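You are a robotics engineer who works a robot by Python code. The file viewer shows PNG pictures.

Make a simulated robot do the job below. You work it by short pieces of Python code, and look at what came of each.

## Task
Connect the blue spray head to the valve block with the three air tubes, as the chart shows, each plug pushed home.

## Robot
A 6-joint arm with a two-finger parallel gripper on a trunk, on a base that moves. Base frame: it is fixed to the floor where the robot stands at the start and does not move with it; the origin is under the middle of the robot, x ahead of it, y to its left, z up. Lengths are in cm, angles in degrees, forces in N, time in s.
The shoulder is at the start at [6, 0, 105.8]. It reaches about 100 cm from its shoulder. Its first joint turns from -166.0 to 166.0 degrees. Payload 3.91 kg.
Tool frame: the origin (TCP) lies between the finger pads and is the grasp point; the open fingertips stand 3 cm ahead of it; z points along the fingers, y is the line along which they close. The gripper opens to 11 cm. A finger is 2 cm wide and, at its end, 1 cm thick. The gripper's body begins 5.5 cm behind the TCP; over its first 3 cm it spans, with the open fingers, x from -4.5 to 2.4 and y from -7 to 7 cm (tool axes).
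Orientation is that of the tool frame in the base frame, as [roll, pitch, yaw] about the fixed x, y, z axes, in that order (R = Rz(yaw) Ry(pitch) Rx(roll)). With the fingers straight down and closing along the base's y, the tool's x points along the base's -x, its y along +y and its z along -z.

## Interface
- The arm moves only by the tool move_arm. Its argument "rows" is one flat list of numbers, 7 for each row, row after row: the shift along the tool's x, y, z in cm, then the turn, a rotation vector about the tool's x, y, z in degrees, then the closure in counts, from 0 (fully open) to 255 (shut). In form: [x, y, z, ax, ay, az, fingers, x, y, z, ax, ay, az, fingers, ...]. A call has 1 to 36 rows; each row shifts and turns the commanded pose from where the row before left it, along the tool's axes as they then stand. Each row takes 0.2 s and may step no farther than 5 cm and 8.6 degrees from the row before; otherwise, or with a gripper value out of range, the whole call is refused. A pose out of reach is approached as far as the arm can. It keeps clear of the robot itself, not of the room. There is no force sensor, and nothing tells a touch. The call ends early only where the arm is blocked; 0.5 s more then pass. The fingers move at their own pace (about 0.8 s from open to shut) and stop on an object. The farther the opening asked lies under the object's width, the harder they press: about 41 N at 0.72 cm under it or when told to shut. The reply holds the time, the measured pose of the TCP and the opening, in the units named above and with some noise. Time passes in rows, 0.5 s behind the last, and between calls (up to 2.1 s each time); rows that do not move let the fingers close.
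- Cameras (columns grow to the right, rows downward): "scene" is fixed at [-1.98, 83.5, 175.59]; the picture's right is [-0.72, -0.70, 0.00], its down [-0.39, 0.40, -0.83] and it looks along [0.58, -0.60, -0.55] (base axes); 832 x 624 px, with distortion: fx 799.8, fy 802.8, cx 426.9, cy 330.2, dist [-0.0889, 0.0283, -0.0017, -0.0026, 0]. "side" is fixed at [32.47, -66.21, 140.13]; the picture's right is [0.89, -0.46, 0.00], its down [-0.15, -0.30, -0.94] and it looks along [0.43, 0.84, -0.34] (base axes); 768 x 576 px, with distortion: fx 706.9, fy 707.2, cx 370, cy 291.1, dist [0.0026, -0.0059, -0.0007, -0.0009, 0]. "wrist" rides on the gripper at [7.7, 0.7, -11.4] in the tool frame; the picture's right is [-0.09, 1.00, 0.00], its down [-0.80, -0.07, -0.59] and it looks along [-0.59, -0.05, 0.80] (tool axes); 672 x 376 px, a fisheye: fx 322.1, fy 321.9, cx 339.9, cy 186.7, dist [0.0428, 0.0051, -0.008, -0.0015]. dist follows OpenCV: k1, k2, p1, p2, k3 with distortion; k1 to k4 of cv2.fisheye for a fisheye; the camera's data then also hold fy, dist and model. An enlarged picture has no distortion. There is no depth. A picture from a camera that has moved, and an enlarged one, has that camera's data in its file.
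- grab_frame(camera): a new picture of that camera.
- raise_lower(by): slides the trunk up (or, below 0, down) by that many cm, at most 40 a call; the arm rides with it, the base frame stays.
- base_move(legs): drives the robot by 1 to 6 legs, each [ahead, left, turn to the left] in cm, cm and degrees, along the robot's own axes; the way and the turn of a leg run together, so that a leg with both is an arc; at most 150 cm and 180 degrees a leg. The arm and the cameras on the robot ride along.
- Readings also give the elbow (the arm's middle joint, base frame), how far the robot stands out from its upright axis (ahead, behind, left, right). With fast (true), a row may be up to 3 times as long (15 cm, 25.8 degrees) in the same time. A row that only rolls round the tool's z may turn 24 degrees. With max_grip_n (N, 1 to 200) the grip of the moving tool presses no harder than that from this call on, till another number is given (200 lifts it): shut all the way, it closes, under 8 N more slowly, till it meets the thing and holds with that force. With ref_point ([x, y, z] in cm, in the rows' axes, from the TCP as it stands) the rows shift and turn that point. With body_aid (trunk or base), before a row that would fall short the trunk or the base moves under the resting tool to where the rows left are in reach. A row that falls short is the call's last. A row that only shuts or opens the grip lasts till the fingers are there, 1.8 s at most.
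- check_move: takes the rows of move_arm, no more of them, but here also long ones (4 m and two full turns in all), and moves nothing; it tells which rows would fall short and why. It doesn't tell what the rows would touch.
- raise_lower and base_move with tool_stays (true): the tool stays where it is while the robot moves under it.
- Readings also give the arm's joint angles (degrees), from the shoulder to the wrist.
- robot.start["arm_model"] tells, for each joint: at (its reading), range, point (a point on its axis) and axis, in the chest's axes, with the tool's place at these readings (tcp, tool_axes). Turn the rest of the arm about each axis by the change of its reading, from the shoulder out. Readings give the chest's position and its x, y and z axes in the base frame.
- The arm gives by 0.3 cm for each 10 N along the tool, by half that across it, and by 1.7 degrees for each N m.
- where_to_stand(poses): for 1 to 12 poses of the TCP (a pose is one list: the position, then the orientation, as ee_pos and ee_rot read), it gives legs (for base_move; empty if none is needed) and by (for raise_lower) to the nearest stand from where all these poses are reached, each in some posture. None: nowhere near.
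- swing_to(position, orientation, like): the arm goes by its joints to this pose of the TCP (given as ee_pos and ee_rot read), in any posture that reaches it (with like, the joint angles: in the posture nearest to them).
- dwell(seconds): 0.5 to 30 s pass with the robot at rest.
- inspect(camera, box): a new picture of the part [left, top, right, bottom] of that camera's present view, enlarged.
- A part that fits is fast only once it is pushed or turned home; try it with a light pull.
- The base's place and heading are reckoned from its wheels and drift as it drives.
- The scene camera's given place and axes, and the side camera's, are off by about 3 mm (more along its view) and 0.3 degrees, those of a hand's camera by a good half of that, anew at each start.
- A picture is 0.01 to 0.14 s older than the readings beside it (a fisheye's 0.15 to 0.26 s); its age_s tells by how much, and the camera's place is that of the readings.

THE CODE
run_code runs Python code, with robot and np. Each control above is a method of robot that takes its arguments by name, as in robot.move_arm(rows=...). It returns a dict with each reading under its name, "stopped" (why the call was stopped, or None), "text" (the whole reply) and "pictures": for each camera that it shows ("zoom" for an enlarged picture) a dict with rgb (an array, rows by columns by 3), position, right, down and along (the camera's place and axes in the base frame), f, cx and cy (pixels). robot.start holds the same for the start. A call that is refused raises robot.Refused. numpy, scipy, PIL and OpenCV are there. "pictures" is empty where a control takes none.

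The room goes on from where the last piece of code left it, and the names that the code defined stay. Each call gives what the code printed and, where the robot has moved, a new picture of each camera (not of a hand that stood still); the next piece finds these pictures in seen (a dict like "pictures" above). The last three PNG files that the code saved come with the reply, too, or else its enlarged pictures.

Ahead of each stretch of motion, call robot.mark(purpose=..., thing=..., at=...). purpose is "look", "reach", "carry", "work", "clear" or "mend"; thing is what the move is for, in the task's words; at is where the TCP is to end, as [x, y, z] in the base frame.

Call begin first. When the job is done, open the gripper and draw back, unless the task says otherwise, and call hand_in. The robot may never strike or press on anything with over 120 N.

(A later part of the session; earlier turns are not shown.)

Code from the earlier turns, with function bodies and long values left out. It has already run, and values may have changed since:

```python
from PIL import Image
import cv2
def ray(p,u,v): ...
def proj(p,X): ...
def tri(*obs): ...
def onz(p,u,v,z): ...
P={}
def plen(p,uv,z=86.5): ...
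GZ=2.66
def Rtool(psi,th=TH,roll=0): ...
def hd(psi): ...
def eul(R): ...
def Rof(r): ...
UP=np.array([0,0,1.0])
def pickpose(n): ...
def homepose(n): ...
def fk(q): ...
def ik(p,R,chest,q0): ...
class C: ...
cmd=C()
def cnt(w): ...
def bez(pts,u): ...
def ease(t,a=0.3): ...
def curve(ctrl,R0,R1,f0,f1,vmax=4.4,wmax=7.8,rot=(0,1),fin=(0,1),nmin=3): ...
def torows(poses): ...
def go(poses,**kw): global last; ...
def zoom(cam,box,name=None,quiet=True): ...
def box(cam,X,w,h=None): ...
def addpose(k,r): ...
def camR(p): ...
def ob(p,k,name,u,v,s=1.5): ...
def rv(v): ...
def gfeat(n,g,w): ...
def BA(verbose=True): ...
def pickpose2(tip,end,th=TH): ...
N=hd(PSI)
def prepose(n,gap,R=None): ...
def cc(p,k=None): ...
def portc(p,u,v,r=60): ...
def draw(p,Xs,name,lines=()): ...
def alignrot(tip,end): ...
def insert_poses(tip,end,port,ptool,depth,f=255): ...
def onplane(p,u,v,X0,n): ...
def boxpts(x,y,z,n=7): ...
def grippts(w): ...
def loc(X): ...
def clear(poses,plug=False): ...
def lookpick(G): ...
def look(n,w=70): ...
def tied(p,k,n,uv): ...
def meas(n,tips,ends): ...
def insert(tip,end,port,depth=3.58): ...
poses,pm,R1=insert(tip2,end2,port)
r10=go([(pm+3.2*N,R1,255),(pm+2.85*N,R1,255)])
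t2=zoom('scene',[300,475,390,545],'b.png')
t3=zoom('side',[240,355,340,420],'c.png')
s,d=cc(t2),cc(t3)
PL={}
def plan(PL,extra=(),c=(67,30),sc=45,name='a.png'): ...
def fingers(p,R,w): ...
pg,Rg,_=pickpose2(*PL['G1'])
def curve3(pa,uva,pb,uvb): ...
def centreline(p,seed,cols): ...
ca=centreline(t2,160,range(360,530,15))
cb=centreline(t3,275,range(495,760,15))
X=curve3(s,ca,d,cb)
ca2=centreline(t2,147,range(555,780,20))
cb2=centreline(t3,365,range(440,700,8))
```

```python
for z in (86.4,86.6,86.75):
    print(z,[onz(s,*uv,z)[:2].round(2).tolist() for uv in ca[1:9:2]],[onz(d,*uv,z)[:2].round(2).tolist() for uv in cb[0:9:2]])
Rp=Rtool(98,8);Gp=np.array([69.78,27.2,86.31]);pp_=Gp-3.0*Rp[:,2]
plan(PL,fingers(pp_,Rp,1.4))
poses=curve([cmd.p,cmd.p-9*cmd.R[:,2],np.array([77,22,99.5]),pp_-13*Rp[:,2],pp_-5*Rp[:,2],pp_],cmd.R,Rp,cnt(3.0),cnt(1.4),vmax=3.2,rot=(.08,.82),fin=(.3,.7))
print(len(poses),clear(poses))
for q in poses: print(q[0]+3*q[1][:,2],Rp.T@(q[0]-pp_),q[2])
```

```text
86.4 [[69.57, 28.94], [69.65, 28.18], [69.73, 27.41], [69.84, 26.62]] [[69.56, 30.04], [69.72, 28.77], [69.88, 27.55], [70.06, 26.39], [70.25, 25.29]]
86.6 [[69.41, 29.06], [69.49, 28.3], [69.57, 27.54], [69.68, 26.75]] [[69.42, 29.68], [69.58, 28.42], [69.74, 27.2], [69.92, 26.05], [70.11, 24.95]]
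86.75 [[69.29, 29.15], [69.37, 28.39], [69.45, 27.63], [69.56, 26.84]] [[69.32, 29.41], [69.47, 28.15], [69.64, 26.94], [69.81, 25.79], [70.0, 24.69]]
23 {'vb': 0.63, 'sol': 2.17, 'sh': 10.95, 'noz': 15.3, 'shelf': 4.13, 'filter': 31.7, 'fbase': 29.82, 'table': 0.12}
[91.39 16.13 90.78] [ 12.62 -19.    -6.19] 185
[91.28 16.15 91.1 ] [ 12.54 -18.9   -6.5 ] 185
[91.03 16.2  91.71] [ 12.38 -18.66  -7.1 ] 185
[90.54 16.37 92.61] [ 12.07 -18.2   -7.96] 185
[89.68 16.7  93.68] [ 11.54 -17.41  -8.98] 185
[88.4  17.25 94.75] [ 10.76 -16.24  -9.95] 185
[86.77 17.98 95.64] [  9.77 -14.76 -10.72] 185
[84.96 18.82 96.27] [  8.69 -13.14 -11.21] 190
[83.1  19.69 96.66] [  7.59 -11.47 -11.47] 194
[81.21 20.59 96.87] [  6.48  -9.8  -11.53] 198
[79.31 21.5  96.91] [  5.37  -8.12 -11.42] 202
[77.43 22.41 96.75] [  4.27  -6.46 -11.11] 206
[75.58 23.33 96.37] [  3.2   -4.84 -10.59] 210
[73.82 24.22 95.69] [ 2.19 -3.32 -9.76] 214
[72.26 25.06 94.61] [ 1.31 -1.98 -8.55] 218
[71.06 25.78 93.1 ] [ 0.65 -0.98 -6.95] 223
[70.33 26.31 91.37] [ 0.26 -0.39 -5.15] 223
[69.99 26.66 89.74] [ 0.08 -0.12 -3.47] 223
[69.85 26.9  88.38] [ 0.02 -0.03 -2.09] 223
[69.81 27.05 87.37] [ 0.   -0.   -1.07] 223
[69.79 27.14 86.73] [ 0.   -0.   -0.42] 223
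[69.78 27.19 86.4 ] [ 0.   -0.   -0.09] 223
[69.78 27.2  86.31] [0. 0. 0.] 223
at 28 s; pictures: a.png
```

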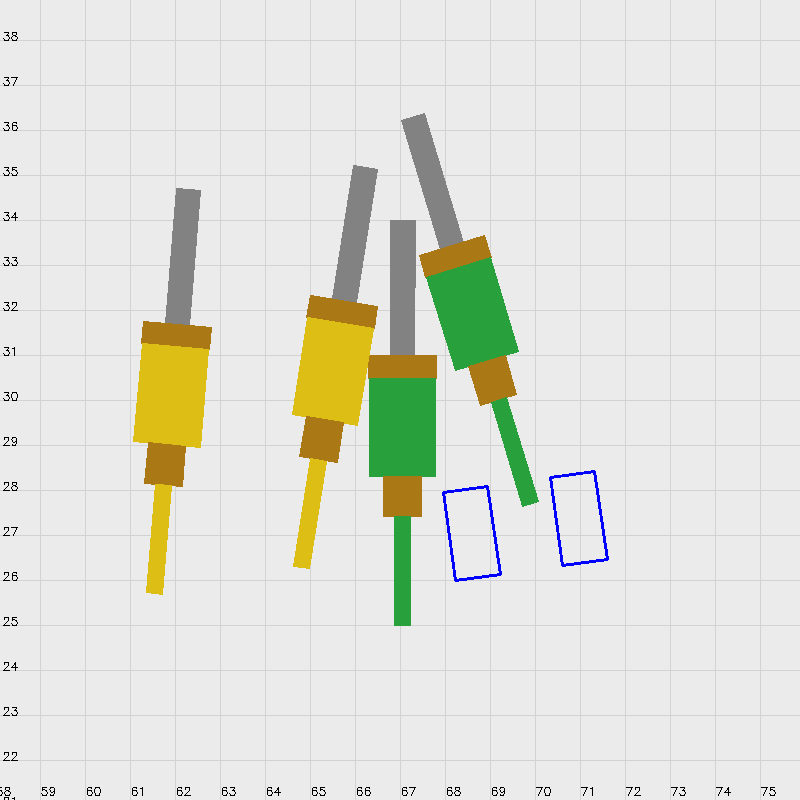

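```python
Gp=np.array([69.7,27.2,86.31]);pp_=Gp-3.0*Rp[:,2]
robot.mark(purpose='clear',thing='red plug in port D',at=[float(x) for x in cmd.p])
go([(cmd.p,cmd.R,cnt(3.0))])
robot.mark(purpose='reach',thing='green tube, behind its plug',at=[float(x) for x in pp_])
poses=curve([cmd.p,cmd.p-10*cmd.R[:,2],np.array([77,22,99.0]),pp_-13*Rp[:,2],pp_-5*Rp[:,2],pp_],cmd.R,Rp,cnt(3.0),cnt(1.4),vmax=3.2,wmax=8.4,rot=(.12,.87),fin=(.3,.7))
print(clear(poses))
r11=go(poses);addpose('k12',r11)
a=zoom('wrist',[270,85,410,225],'a.png');b=zoom('scene',[300,465,390,535],'b.png');c=zoom('side',[255,345,355,420],'c.png')
```

```text
n 1 t 29.0 stopped None pos [90.6, 16.34, 93.69] err [0.06 0.14 0.13] rot err [ 0.17 -0.31  0.19] open 3.01 q [-14.7, 55.3, 0.0, 63.7, -7.7, 44.8, 24.0]
{'vb': 0.64, 'sol': 2.19, 'sh': 10.96, 'noz': 15.3, 'shelf': 4.3, 'filter': 31.91, 'fbase': 29.83, 'table': 0.12}
n 21 t 33.4 stopped None pos [69.75, 26.85, 89.32] err [-0.01  0.06  0.04] rot err [-0.17 -0.22  0.07] open 1.38 q [-27.0, 46.6, 0.0, 86.9, 10.6, 44.2, -78.5]
at 33 s; pictures: scene, wrist, side, a.png, b.png, c.png
```

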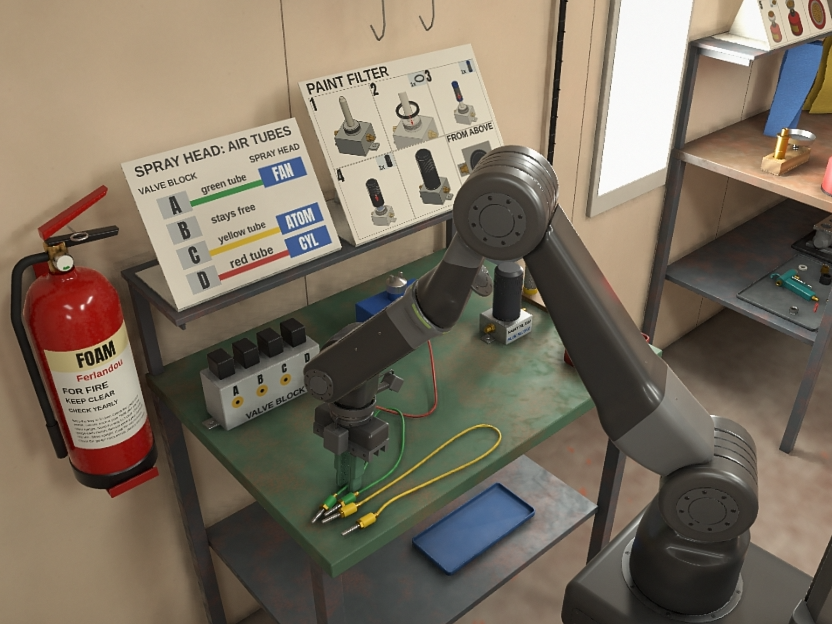

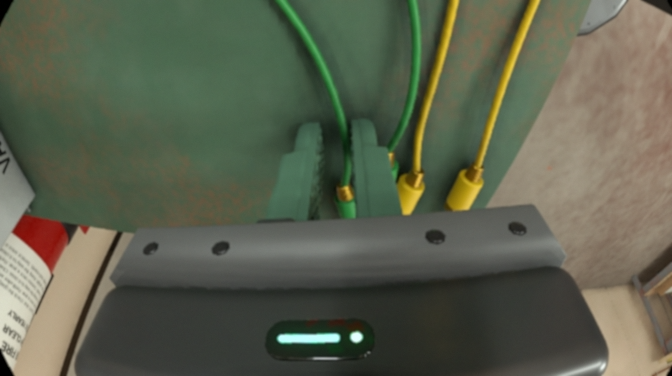

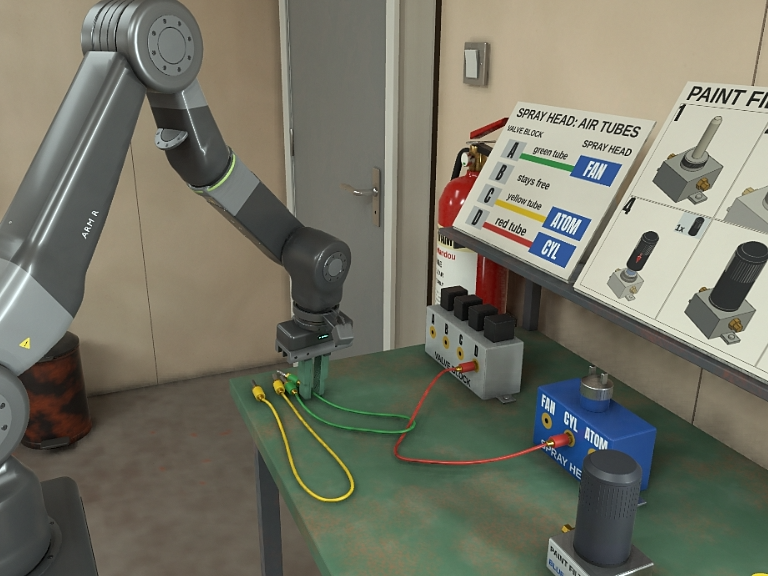

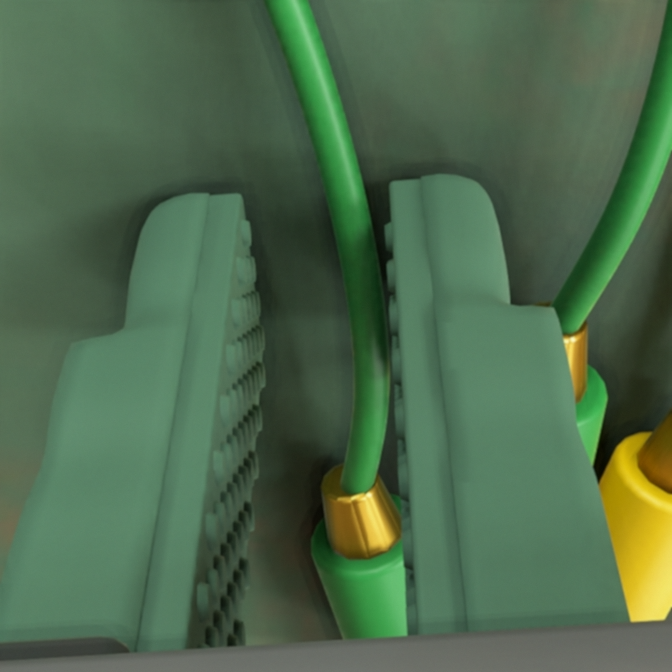

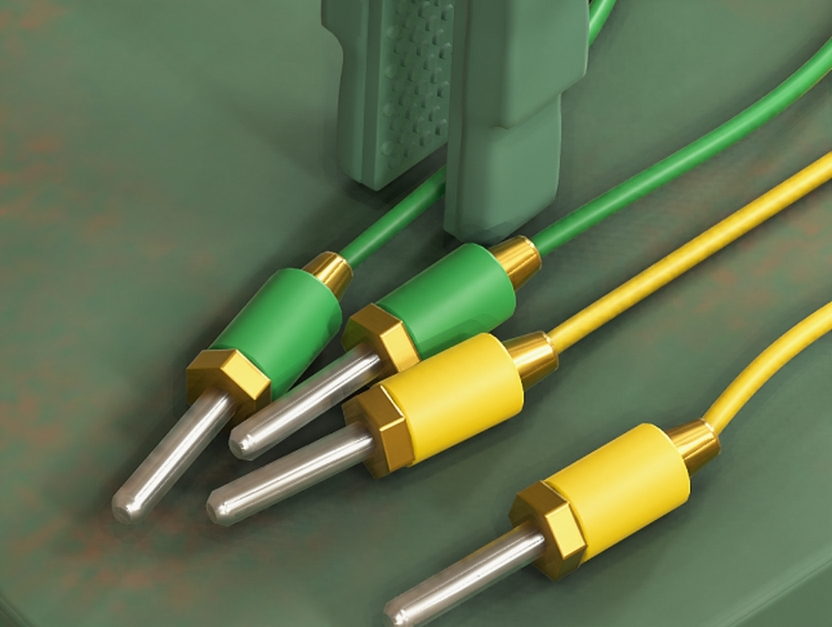

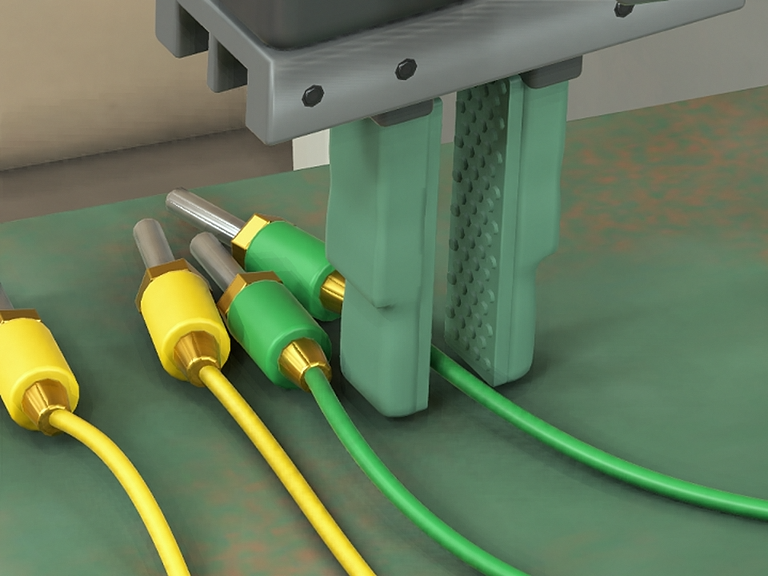

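```python
fp=cnt(0.18)
Rq=Rtool(91,8);Gq=Gp+np.array([3.0,-2.5,0.08]);pq=Gq-3.0*Rq[:,2]
robot.mark(purpose='work',thing='green tube: slide its plug clear of the others',at=[float(x) for x in pq])
poses=[(cmd.p,cmd.R,fp)]+curve([cmd.p,cmd.p+np.array([1.2,-1.3,.1]),pq],cmd.R,Rq,fp,fp,vmax=1.2,nmin=5)
r12=go(poses,max_grip_n=15);addpose('k13',r12)
a=zoom('wrist',[270,85,410,225],'a.png');b=zoom('scene',[295,455,395,535],'b.png');c=zoom('side',[260,350,360,425],'c.png')
```

```text
n 6 t 35.8 stopped None pos [72.72, 24.32, 89.33] err [ 0.01  0.04 -0.03] rot err [-0.1   0.1   0.21] open 0.34 q [-23.0, 48.1, 0.0, 83.5, 10.3, 45.7, -75.2]
at 36 s; pictures: scene, wrist, side, a.png, b.png, c.png
```

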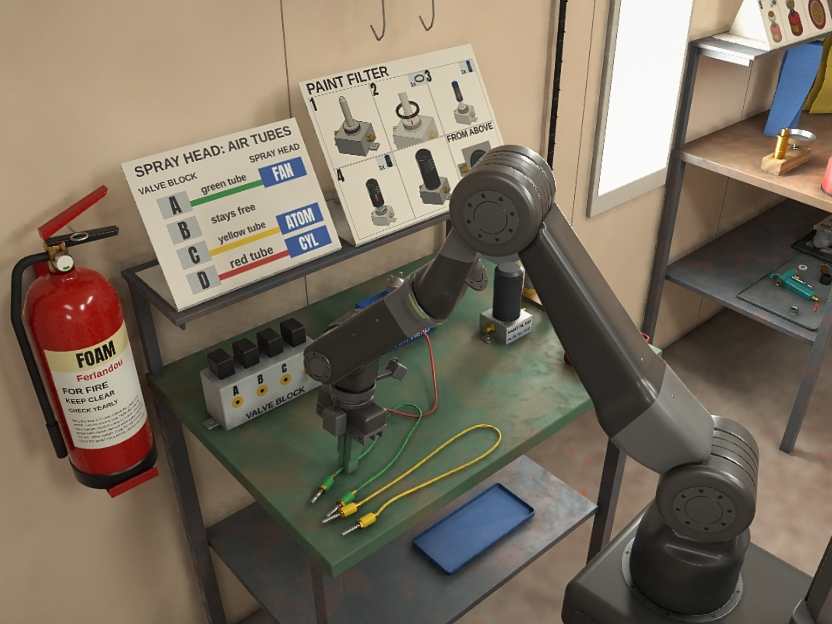

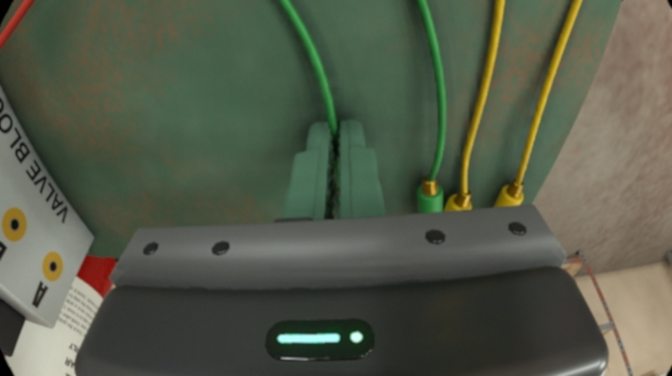

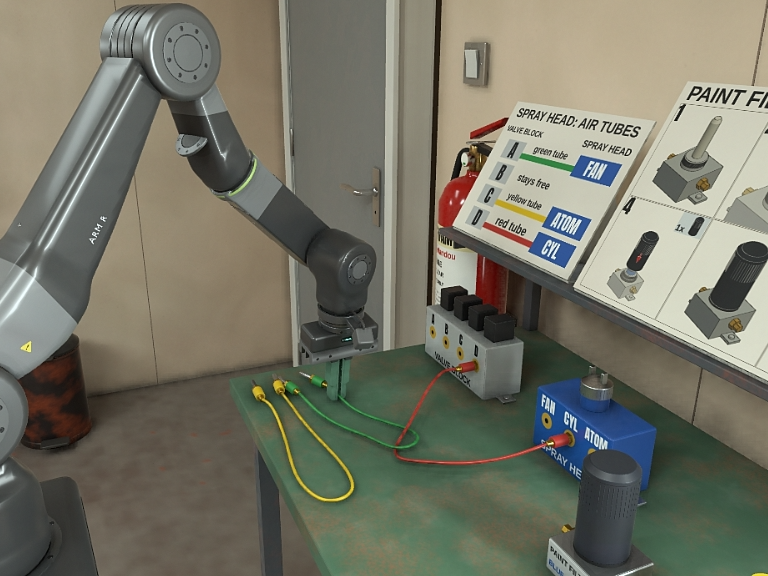

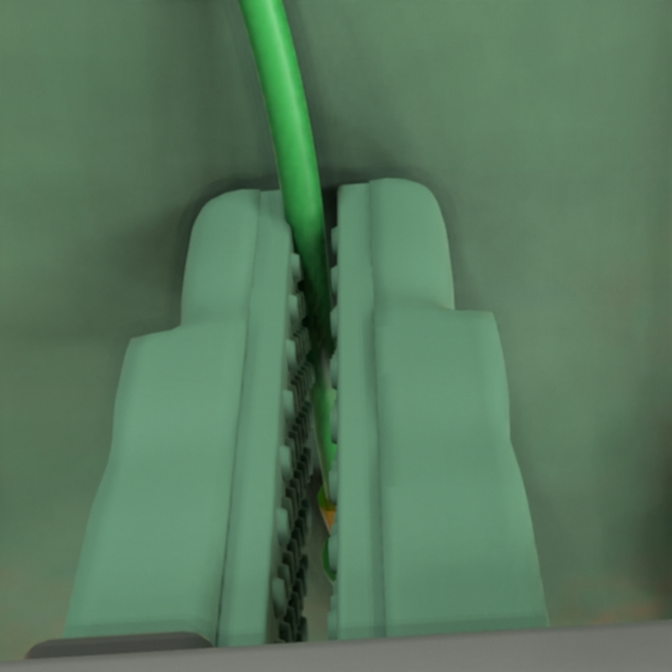

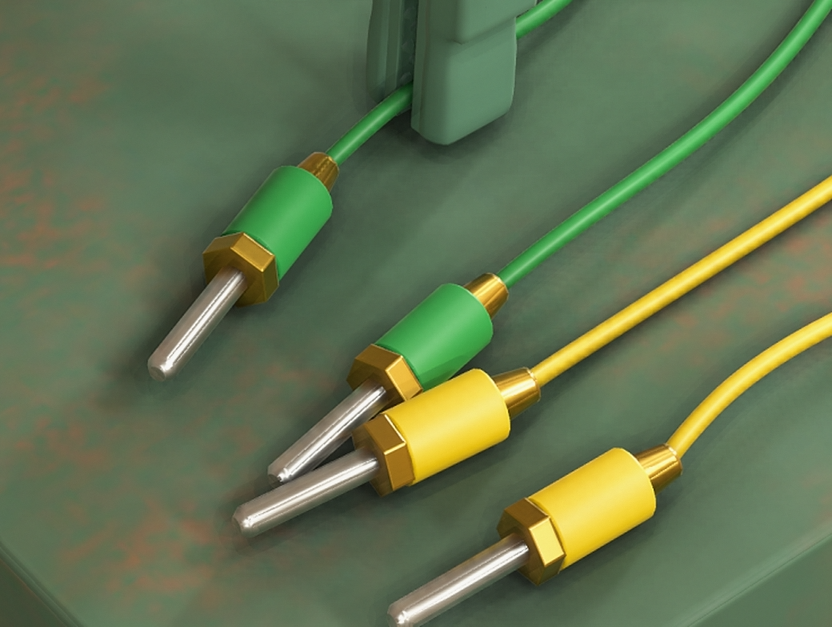

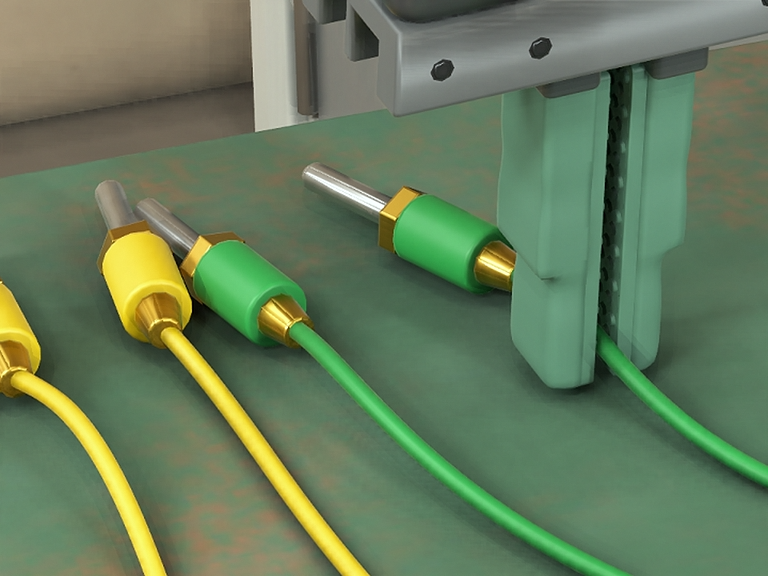

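```python
s,d=cc(b),cc(c)
tg,e=tri((s,158,370),(d,309,175));eg=onz(s,330,162,86.76);print(tg,e,eg,proj(d,eg),np.linalg.norm(tg-eg))
for n,(ts,td,es,ed) in dict(G2=((277,473),(146,208),(501,283),(299,332)),Y1=((244,519),(108,190),(534,378),(170,335))).items():
    a_,e=tri((s,*ts),(d,*td));b_,e2=tri((s,*es),(d,*ed));PL[n]=(a_,b_);print(n,a_,e,b_,e2)
PL['G1']=(tg,eg)
p,R,psi=pickpose2(tg,eg);print(p,psi)
f3=cnt(3.0)
g0=cmd.p+GZ*cmd.R[:,2];g1_=p+GZ*R[:,2]
tp=curve([g0,g0+.4*(g1_-g0)+.5*UP,g1_-1.5*hd(psi)+.4*UP,g1_],cmd.R,R,f3,f3,vmax=1.4,rot=(0,.8),nmin=5)
poses=[(cmd.p,cmd.R,f3)]+[(q[0]-GZ*q[1][:,2],q[1],q[2]) for q in tp]
print(clear(poses),len(poses))
plan(PL,sum([fingers(q[0],q[1],3.0) for q in poses],[]),name='d.png')
robot.mark(purpose='reach',thing='green tube plug',at=[float(x) for x in p])
r13=go(poses,max_grip_n=200);addpose('k14',r13)
c14w,c14s,c14d=lookpick(g1_)
```

```text
[70.4  33.81 86.94] [0.03 0.03] [72.64 27.62 86.76] [[520.38 277.88]] 6.58565259809877
G2 [66.67 33.9  86.95] [0.02 0.02] [67.58 27.46 86.8 ] [0. 0.]
Y1 [66.23 35.08 86.95] [0.01 0.01] [65.22 28.67 86.73] [0.01 0.01]
[72.27 28.64 89.35] 109.87425272773947
{'vb': 14.03, 'sol': 15.35, 'sh': 20.4, 'noz': 24.47, 'shelf': 16.52, 'filter': 32.93, 'fbase': 31.33, 'table': 0.14} 6
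n 6 t 38.3 stopped None pos [72.17, 28.6, 89.38] err [-0.1  -0.04  0.03] rot err [-0.06 -0.12  0.09] open 3.05 q [-23.1, 50.1, 0.0, 78.3, 22.6, 52.6, -100.7]
at 39 s; pictures: scene, wrist, side, a.png, b.png, c.png
```

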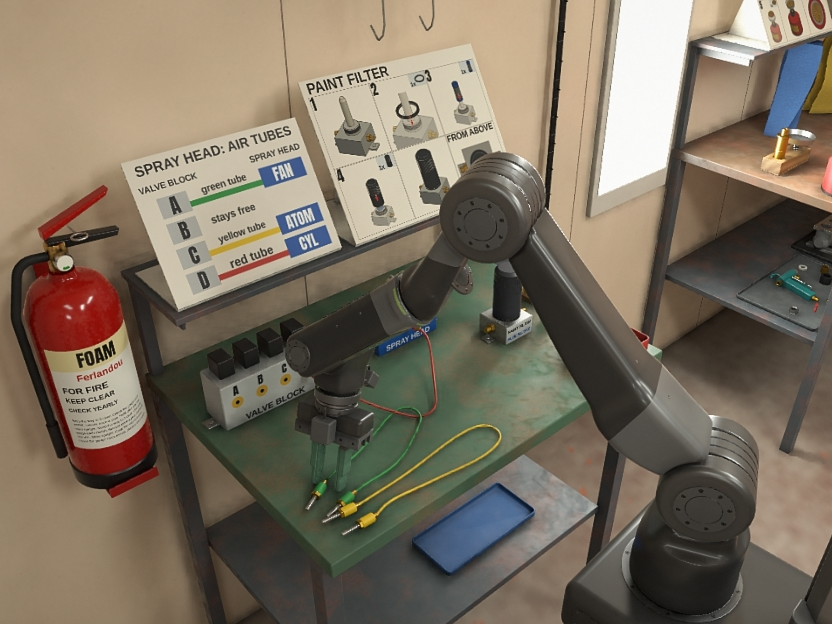

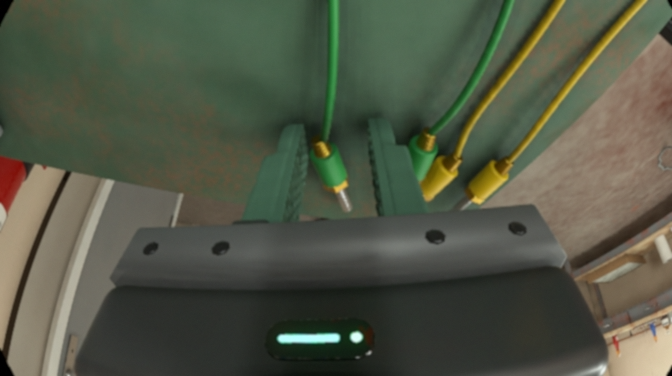

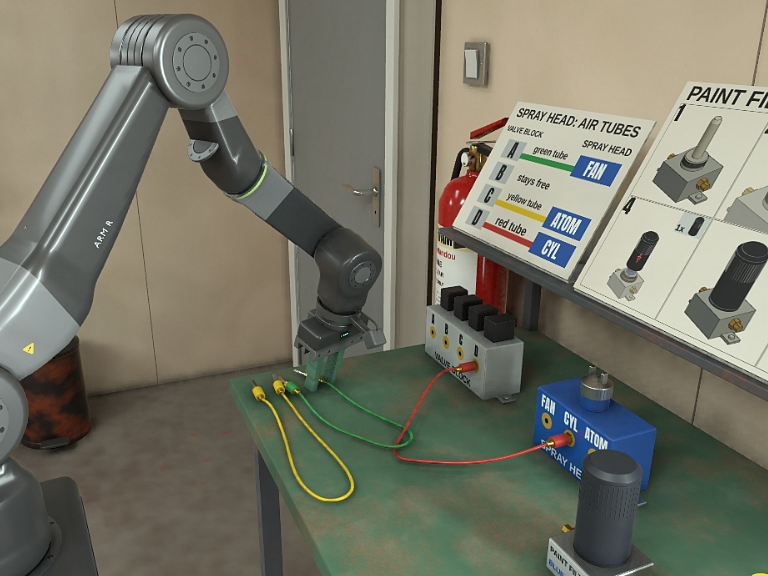

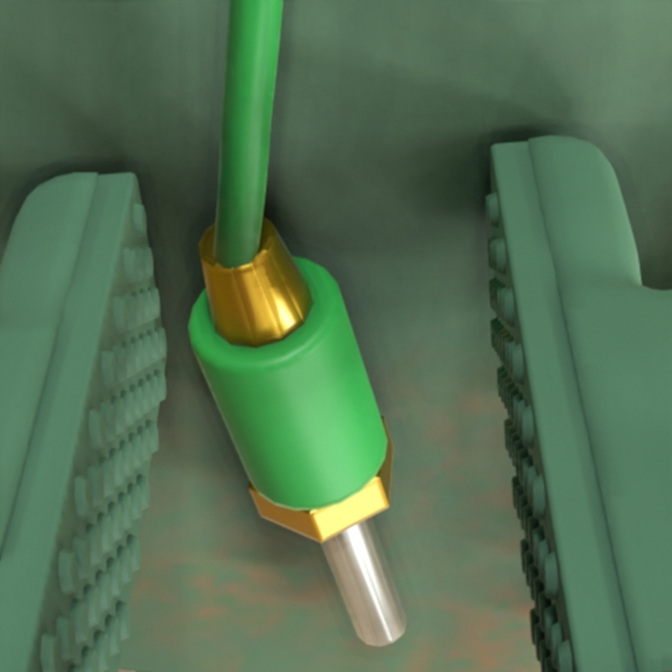

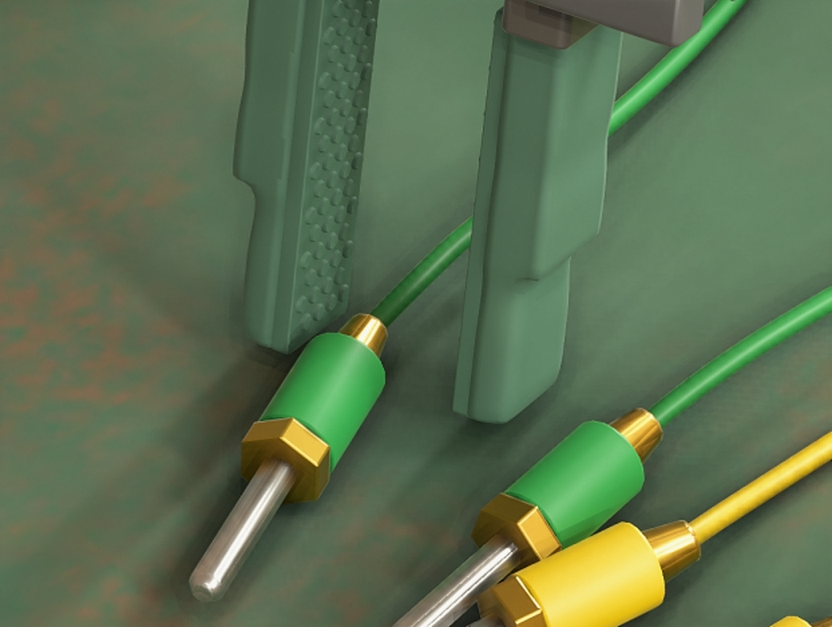

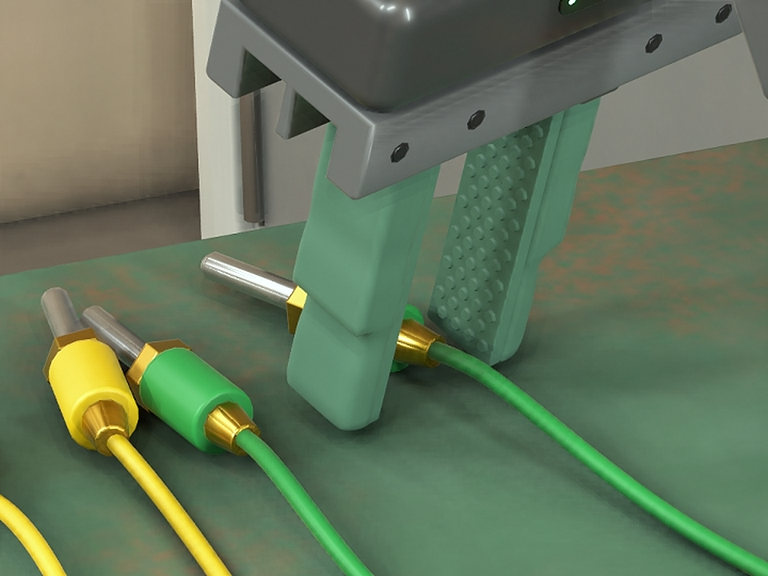

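```python
w,s,d=cc(c14w,'k14'),cc(c14s),cc(c14d)
tg,e=tri((s,206,589),(d,207,264),(w,382,628));eg,e2=tri((s,377,325),(d,437,352),(w,237,249));print(tg,e,eg,e2,np.linalg.norm(tg-eg))
PL['G1']=(tg,eg)
p,R,psi=pickpose2(tg,eg);print(p,psi)
p=p+np.array([.04,.02,0])
g0=cmd.p+GZ*cmd.R[:,2];g1_=p+GZ*R[:,2]
tp=curve([g0,g1_-.7*hd(psi)+.1*UP,g1_],cmd.R,R,f3,f3,vmax=1.0,rot=(0,.9),nmin=3)
poses=[(q[0]-GZ*q[1][:,2],q[1],q[2]) for q in tp]+[(p,R,255)]
plan(PL,sum([fingers(q[0],q[1],3.0) for q in poses],[]),name='d.png')
robot.mark(purpose='reach',thing='green tube plug',at=[float(x) for x in p])
r14=go(poses);addpose('k15',r14)
c15w,c15s,c15d=lookpick(g1_)
```

```text
[69.74 35.12 86.91] [0.09 0.04 0.12] [72.68 29.28 86.78] [0.04 0.01 0.05] 6.5370671855577065
[72.2  30.23 89.35] 116.75856233310074
n 4 t 40.5 stopped None pos [72.26, 30.24, 89.29] err [ 0.02 -0.01 -0.06] rot err [ 0.17 -0.34  0.22] open 1.37 q [-24.8, 51.2, 0.0, 76.1, 22.0, 55.0, -105.3]
at 41 s; pictures: scene, wrist, side, a.png, b.png, c.png
```

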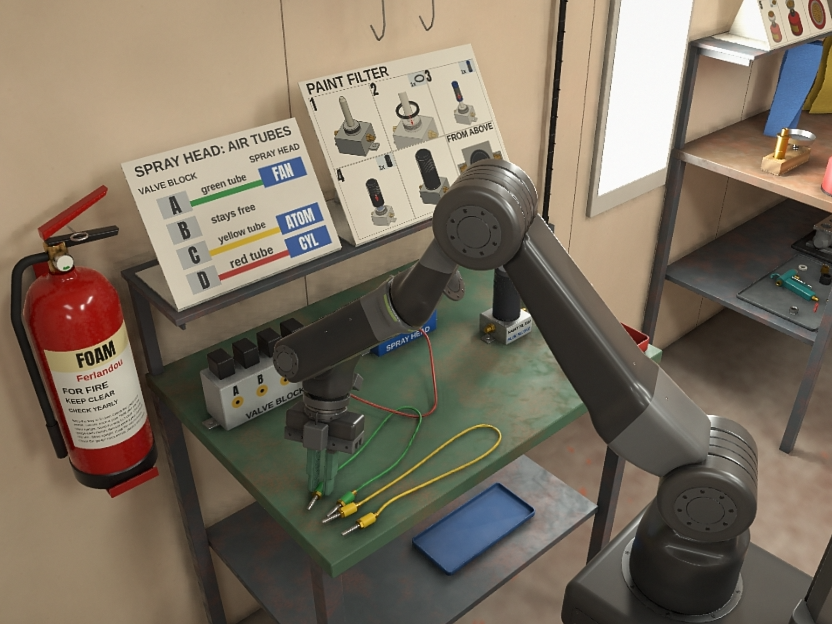

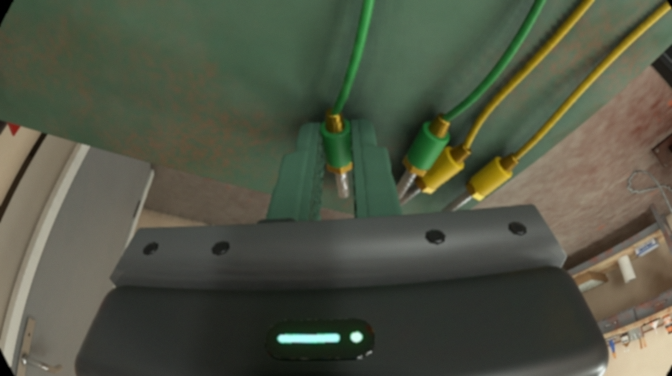

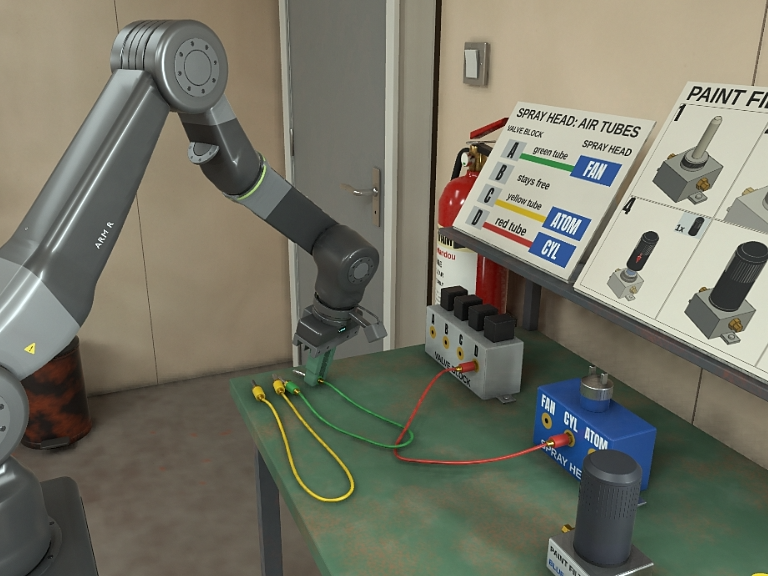

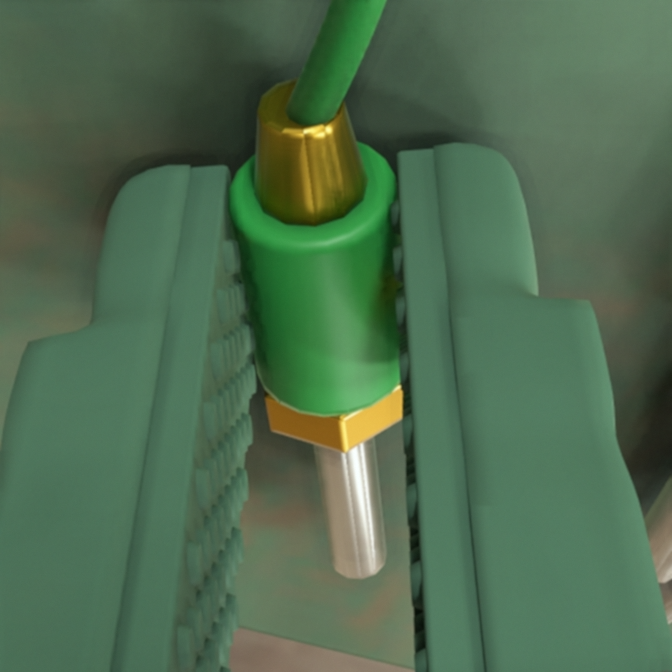

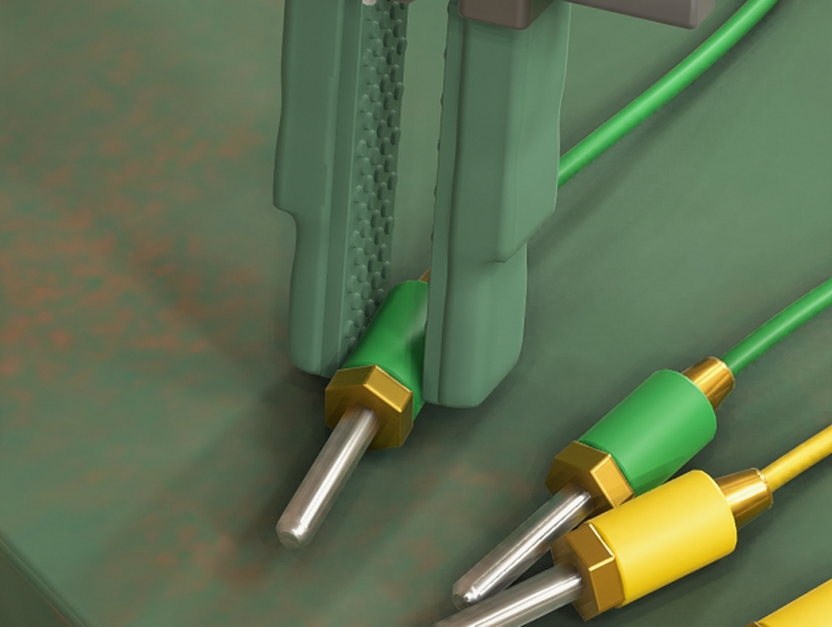

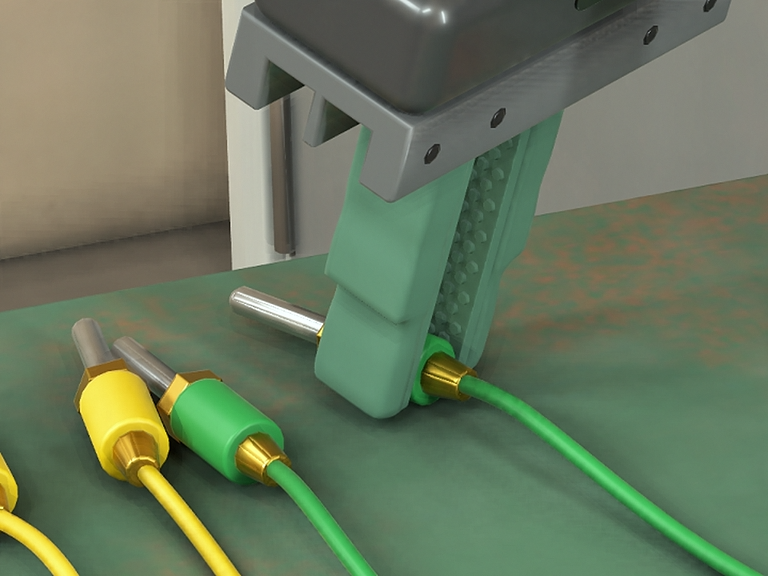

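```python
def gcurve(ctrl,R0,R1,f0=255,f1=255,**kw):
    return [(q[0]-GZ*q[1][:,2],q[1],q[2]) for q in curve([np.array(c,float) for c in ctrl],R0,R1,f0,f1,**kw)]
g0=cmd.p+GZ*cmd.R[:,2]
pF,RF=prepose('FAN',1.2)
poses=gcurve([g0,g0+np.array([.5,0,9]),(81,28,102),(85,19,102),(85,10,100.5)],cmd.R,Rtool(28),vmax=3.0,rot=(0.03,1))
print(clear(poses,True),len(poses))
robot.mark(purpose='carry',thing='green tube plug to FAN',at=[float(x) for x in pF])
r15=go(poses)
v1=zoom('scene',[280,330,520,550],'b.png');v2=zoom('side',[235,300,575,520],'c.png')
```

```text
{'vb': 6.69, 'sol': 5.99, 'sh': 11.32, 'noz': 13.96, 'shelf': 5.85, 'filter': 24.62, 'fbase': 26.67, 'table': 0.32} 17
n 17 t 44.2 stopped None pos [84.39, 9.58, 102.96] err [ 0.12 -0.03 -0.07] rot err [ 0.23 -0.22  0.43] open 1.37 q [-5.9, 40.7, 0.0, 71.3, 8.9, 51.4, -27.0]
at 44 s; pictures: scene, wrist, side, b.png, c.png
```

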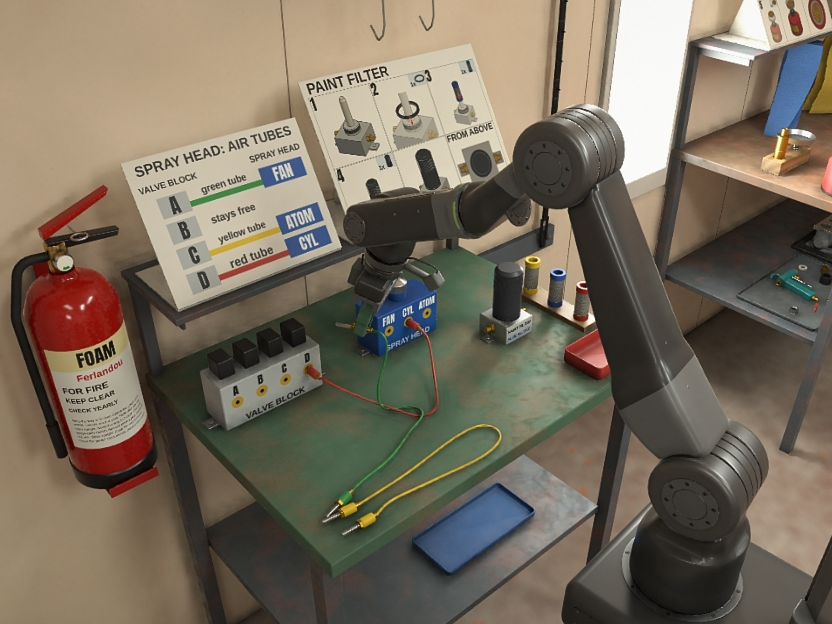

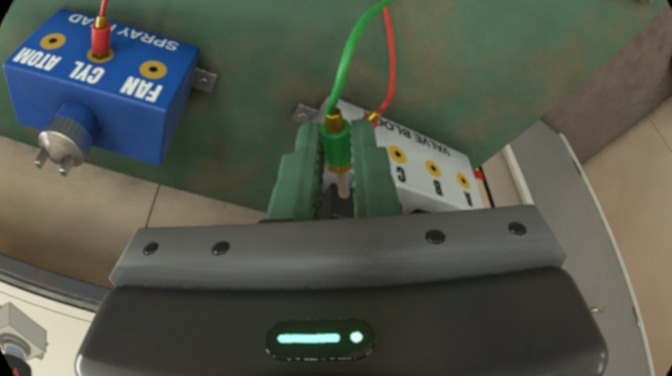

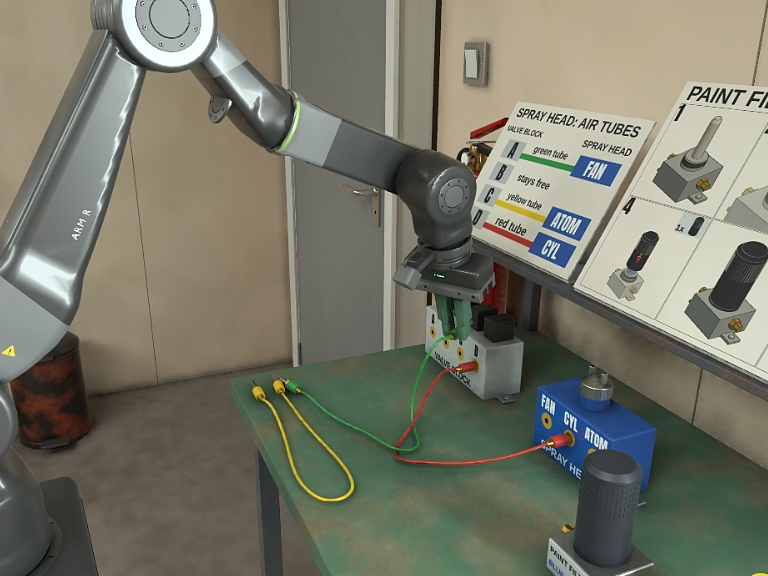

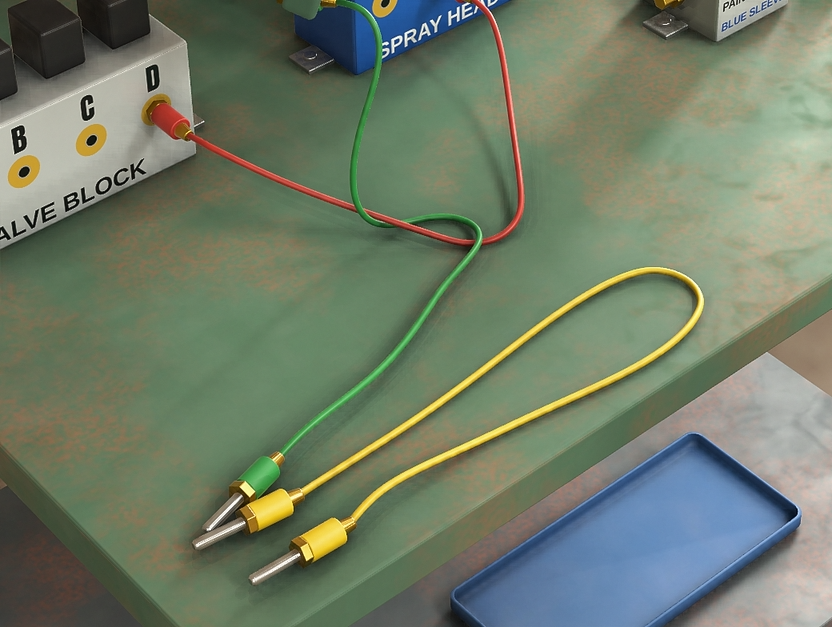

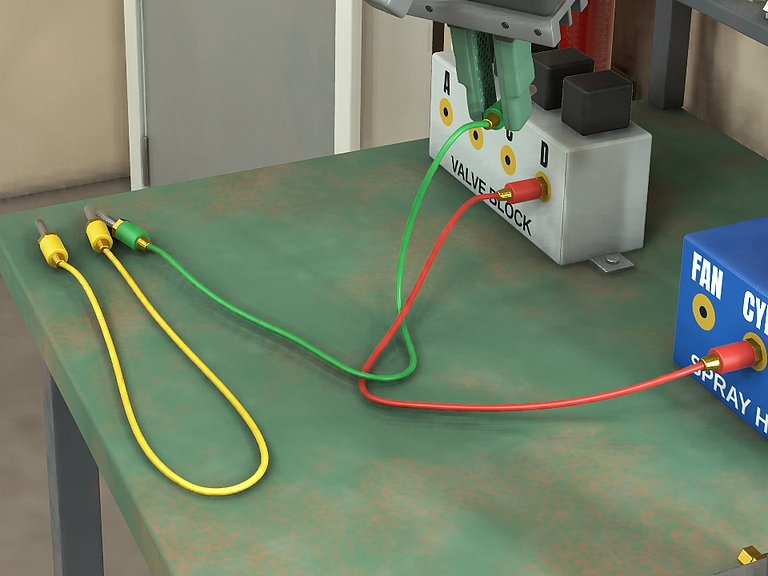

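```python
g0=cmd.p+GZ*cmd.R[:,2];gF=pF+GZ*RF[:,2]
poses=gcurve([g0,(85,2,100),gF-2.2*N+4*UP,gF-1.5*N,gF],cmd.R,RF,vmax=2.2,rot=(0,.7))
print(clear(poses,True),len(poses))
r16=go(poses);addpose('k16',r16)
c16w,c16s,c16d=look('FAN')
```

```text
{'vb': 6.7, 'sol': 6.07, 'sh': 1.2, 'noz': 5.55, 'shelf': 6.22, 'filter': 13.38, 'fbase': 12.73, 'table': 4.31} 12
n 12 t 46.8 stopped None pos [85.14, -1.87, 93.58] err [0.17 0.05 0.06] rot err [ 0.08 -0.21  0.68] open 1.37 q [2.2, 49.2, 0.0, 75.4, -0.7, 37.1, 2.1]
at 47 s; pictures: scene, wrist, side, a.png, b.png, c.png
```

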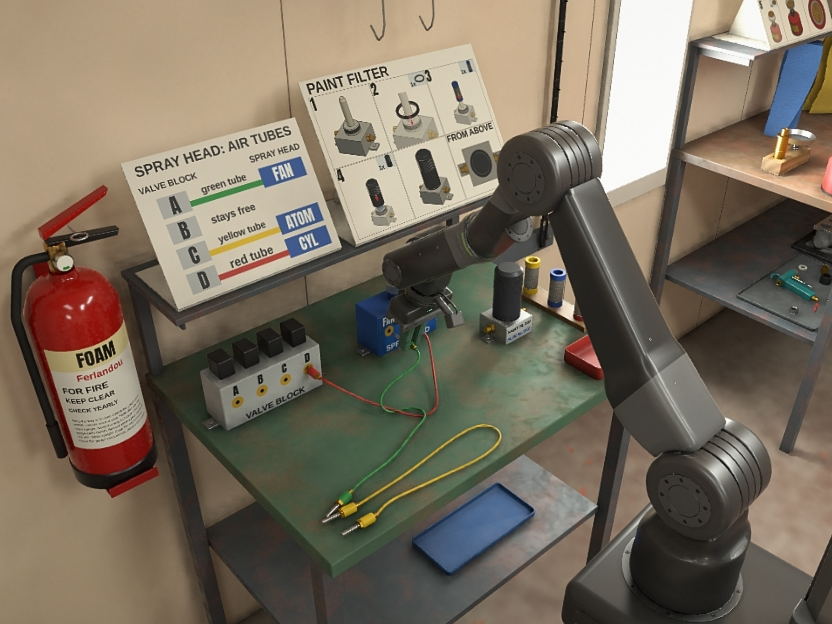

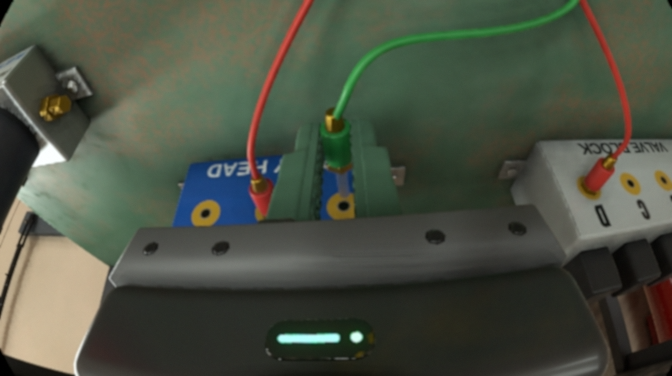

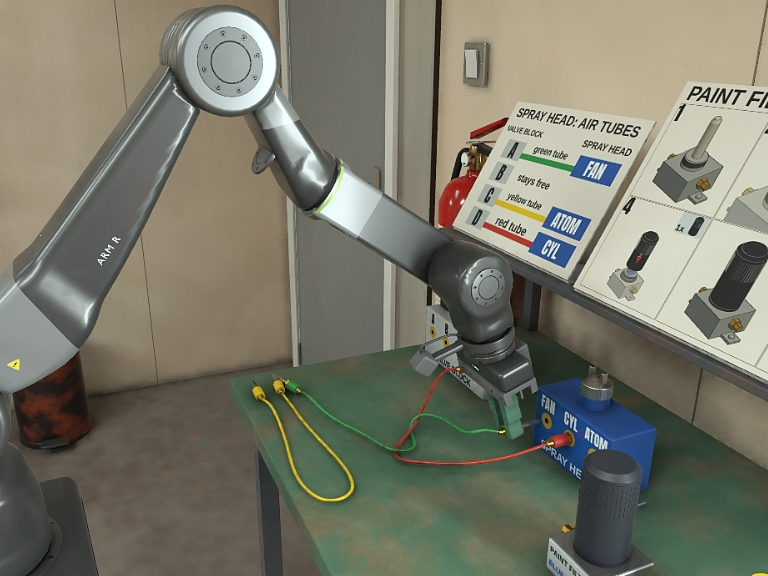

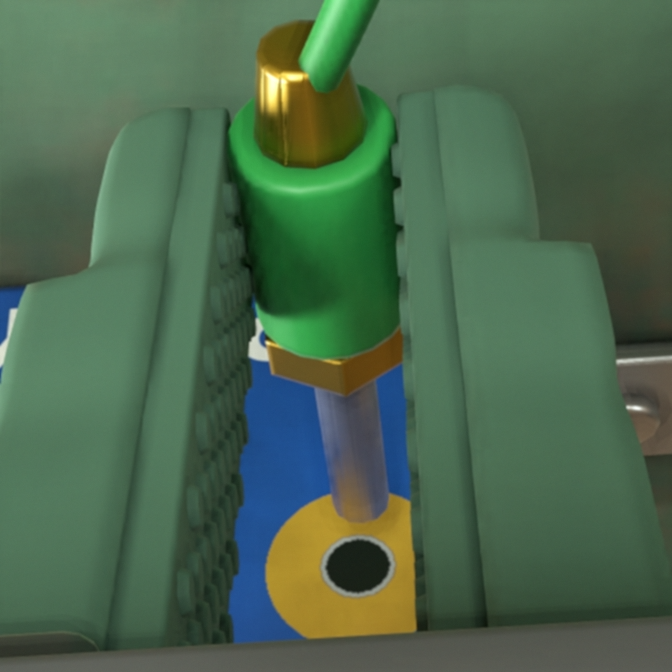

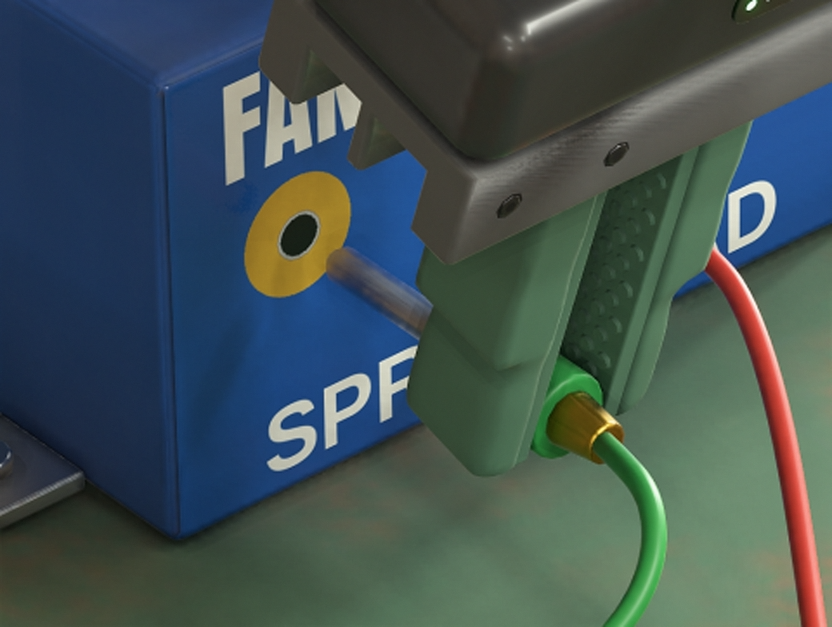

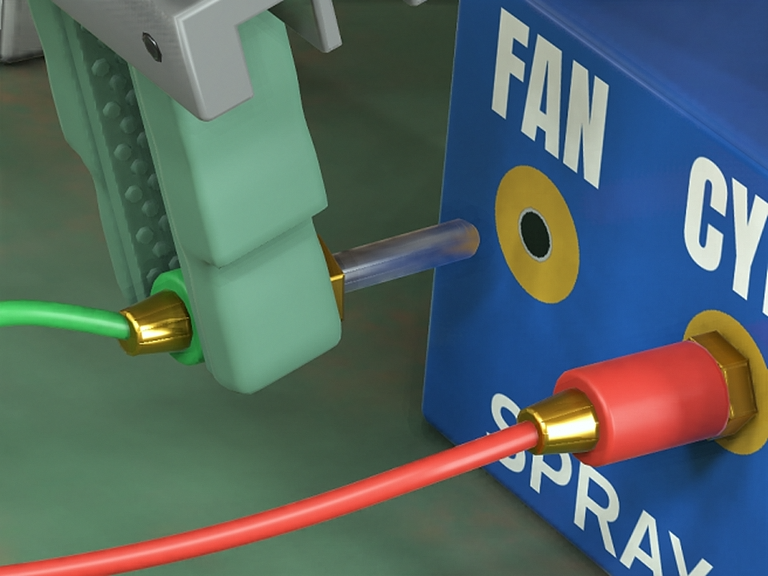

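```python
w=tied(c16w,'k16','FAN',(358,566));s=tied(c16s,'k16','FAN',(298,235));d=tied(c16d,'k16','FAN',(535,234))
tip,end,port=meas('FAN',[(w,362,503),(s,335,262),(d,474,237)],[(s,608,444),(d,128,331),(w,301,48)])
for q,nm in ((w,'a.png'),(s,'b.png'),(d,'c.png')): draw(q,[tip,end,port],nm,[(port,port-8*N)])
```

```text
wrist port [357.54 565.69] shift [ 5.32 19.22]
scene port [298.48 234.73] shift [-0.57 -0.37]
side port [534.7  234.25] shift [ 0.07 -0.57]
tip-port [-1.12  0.14  0.05] [0.13 0.05 0.08] end-port [-7.68  0.03 -0.04] [0.02 0.06 0.07] len 6.554419971614699
yaw 0.959907199748835 pitch 0.7418039084183251
at 47 s; pictures: a.png, b.png, c.png
```

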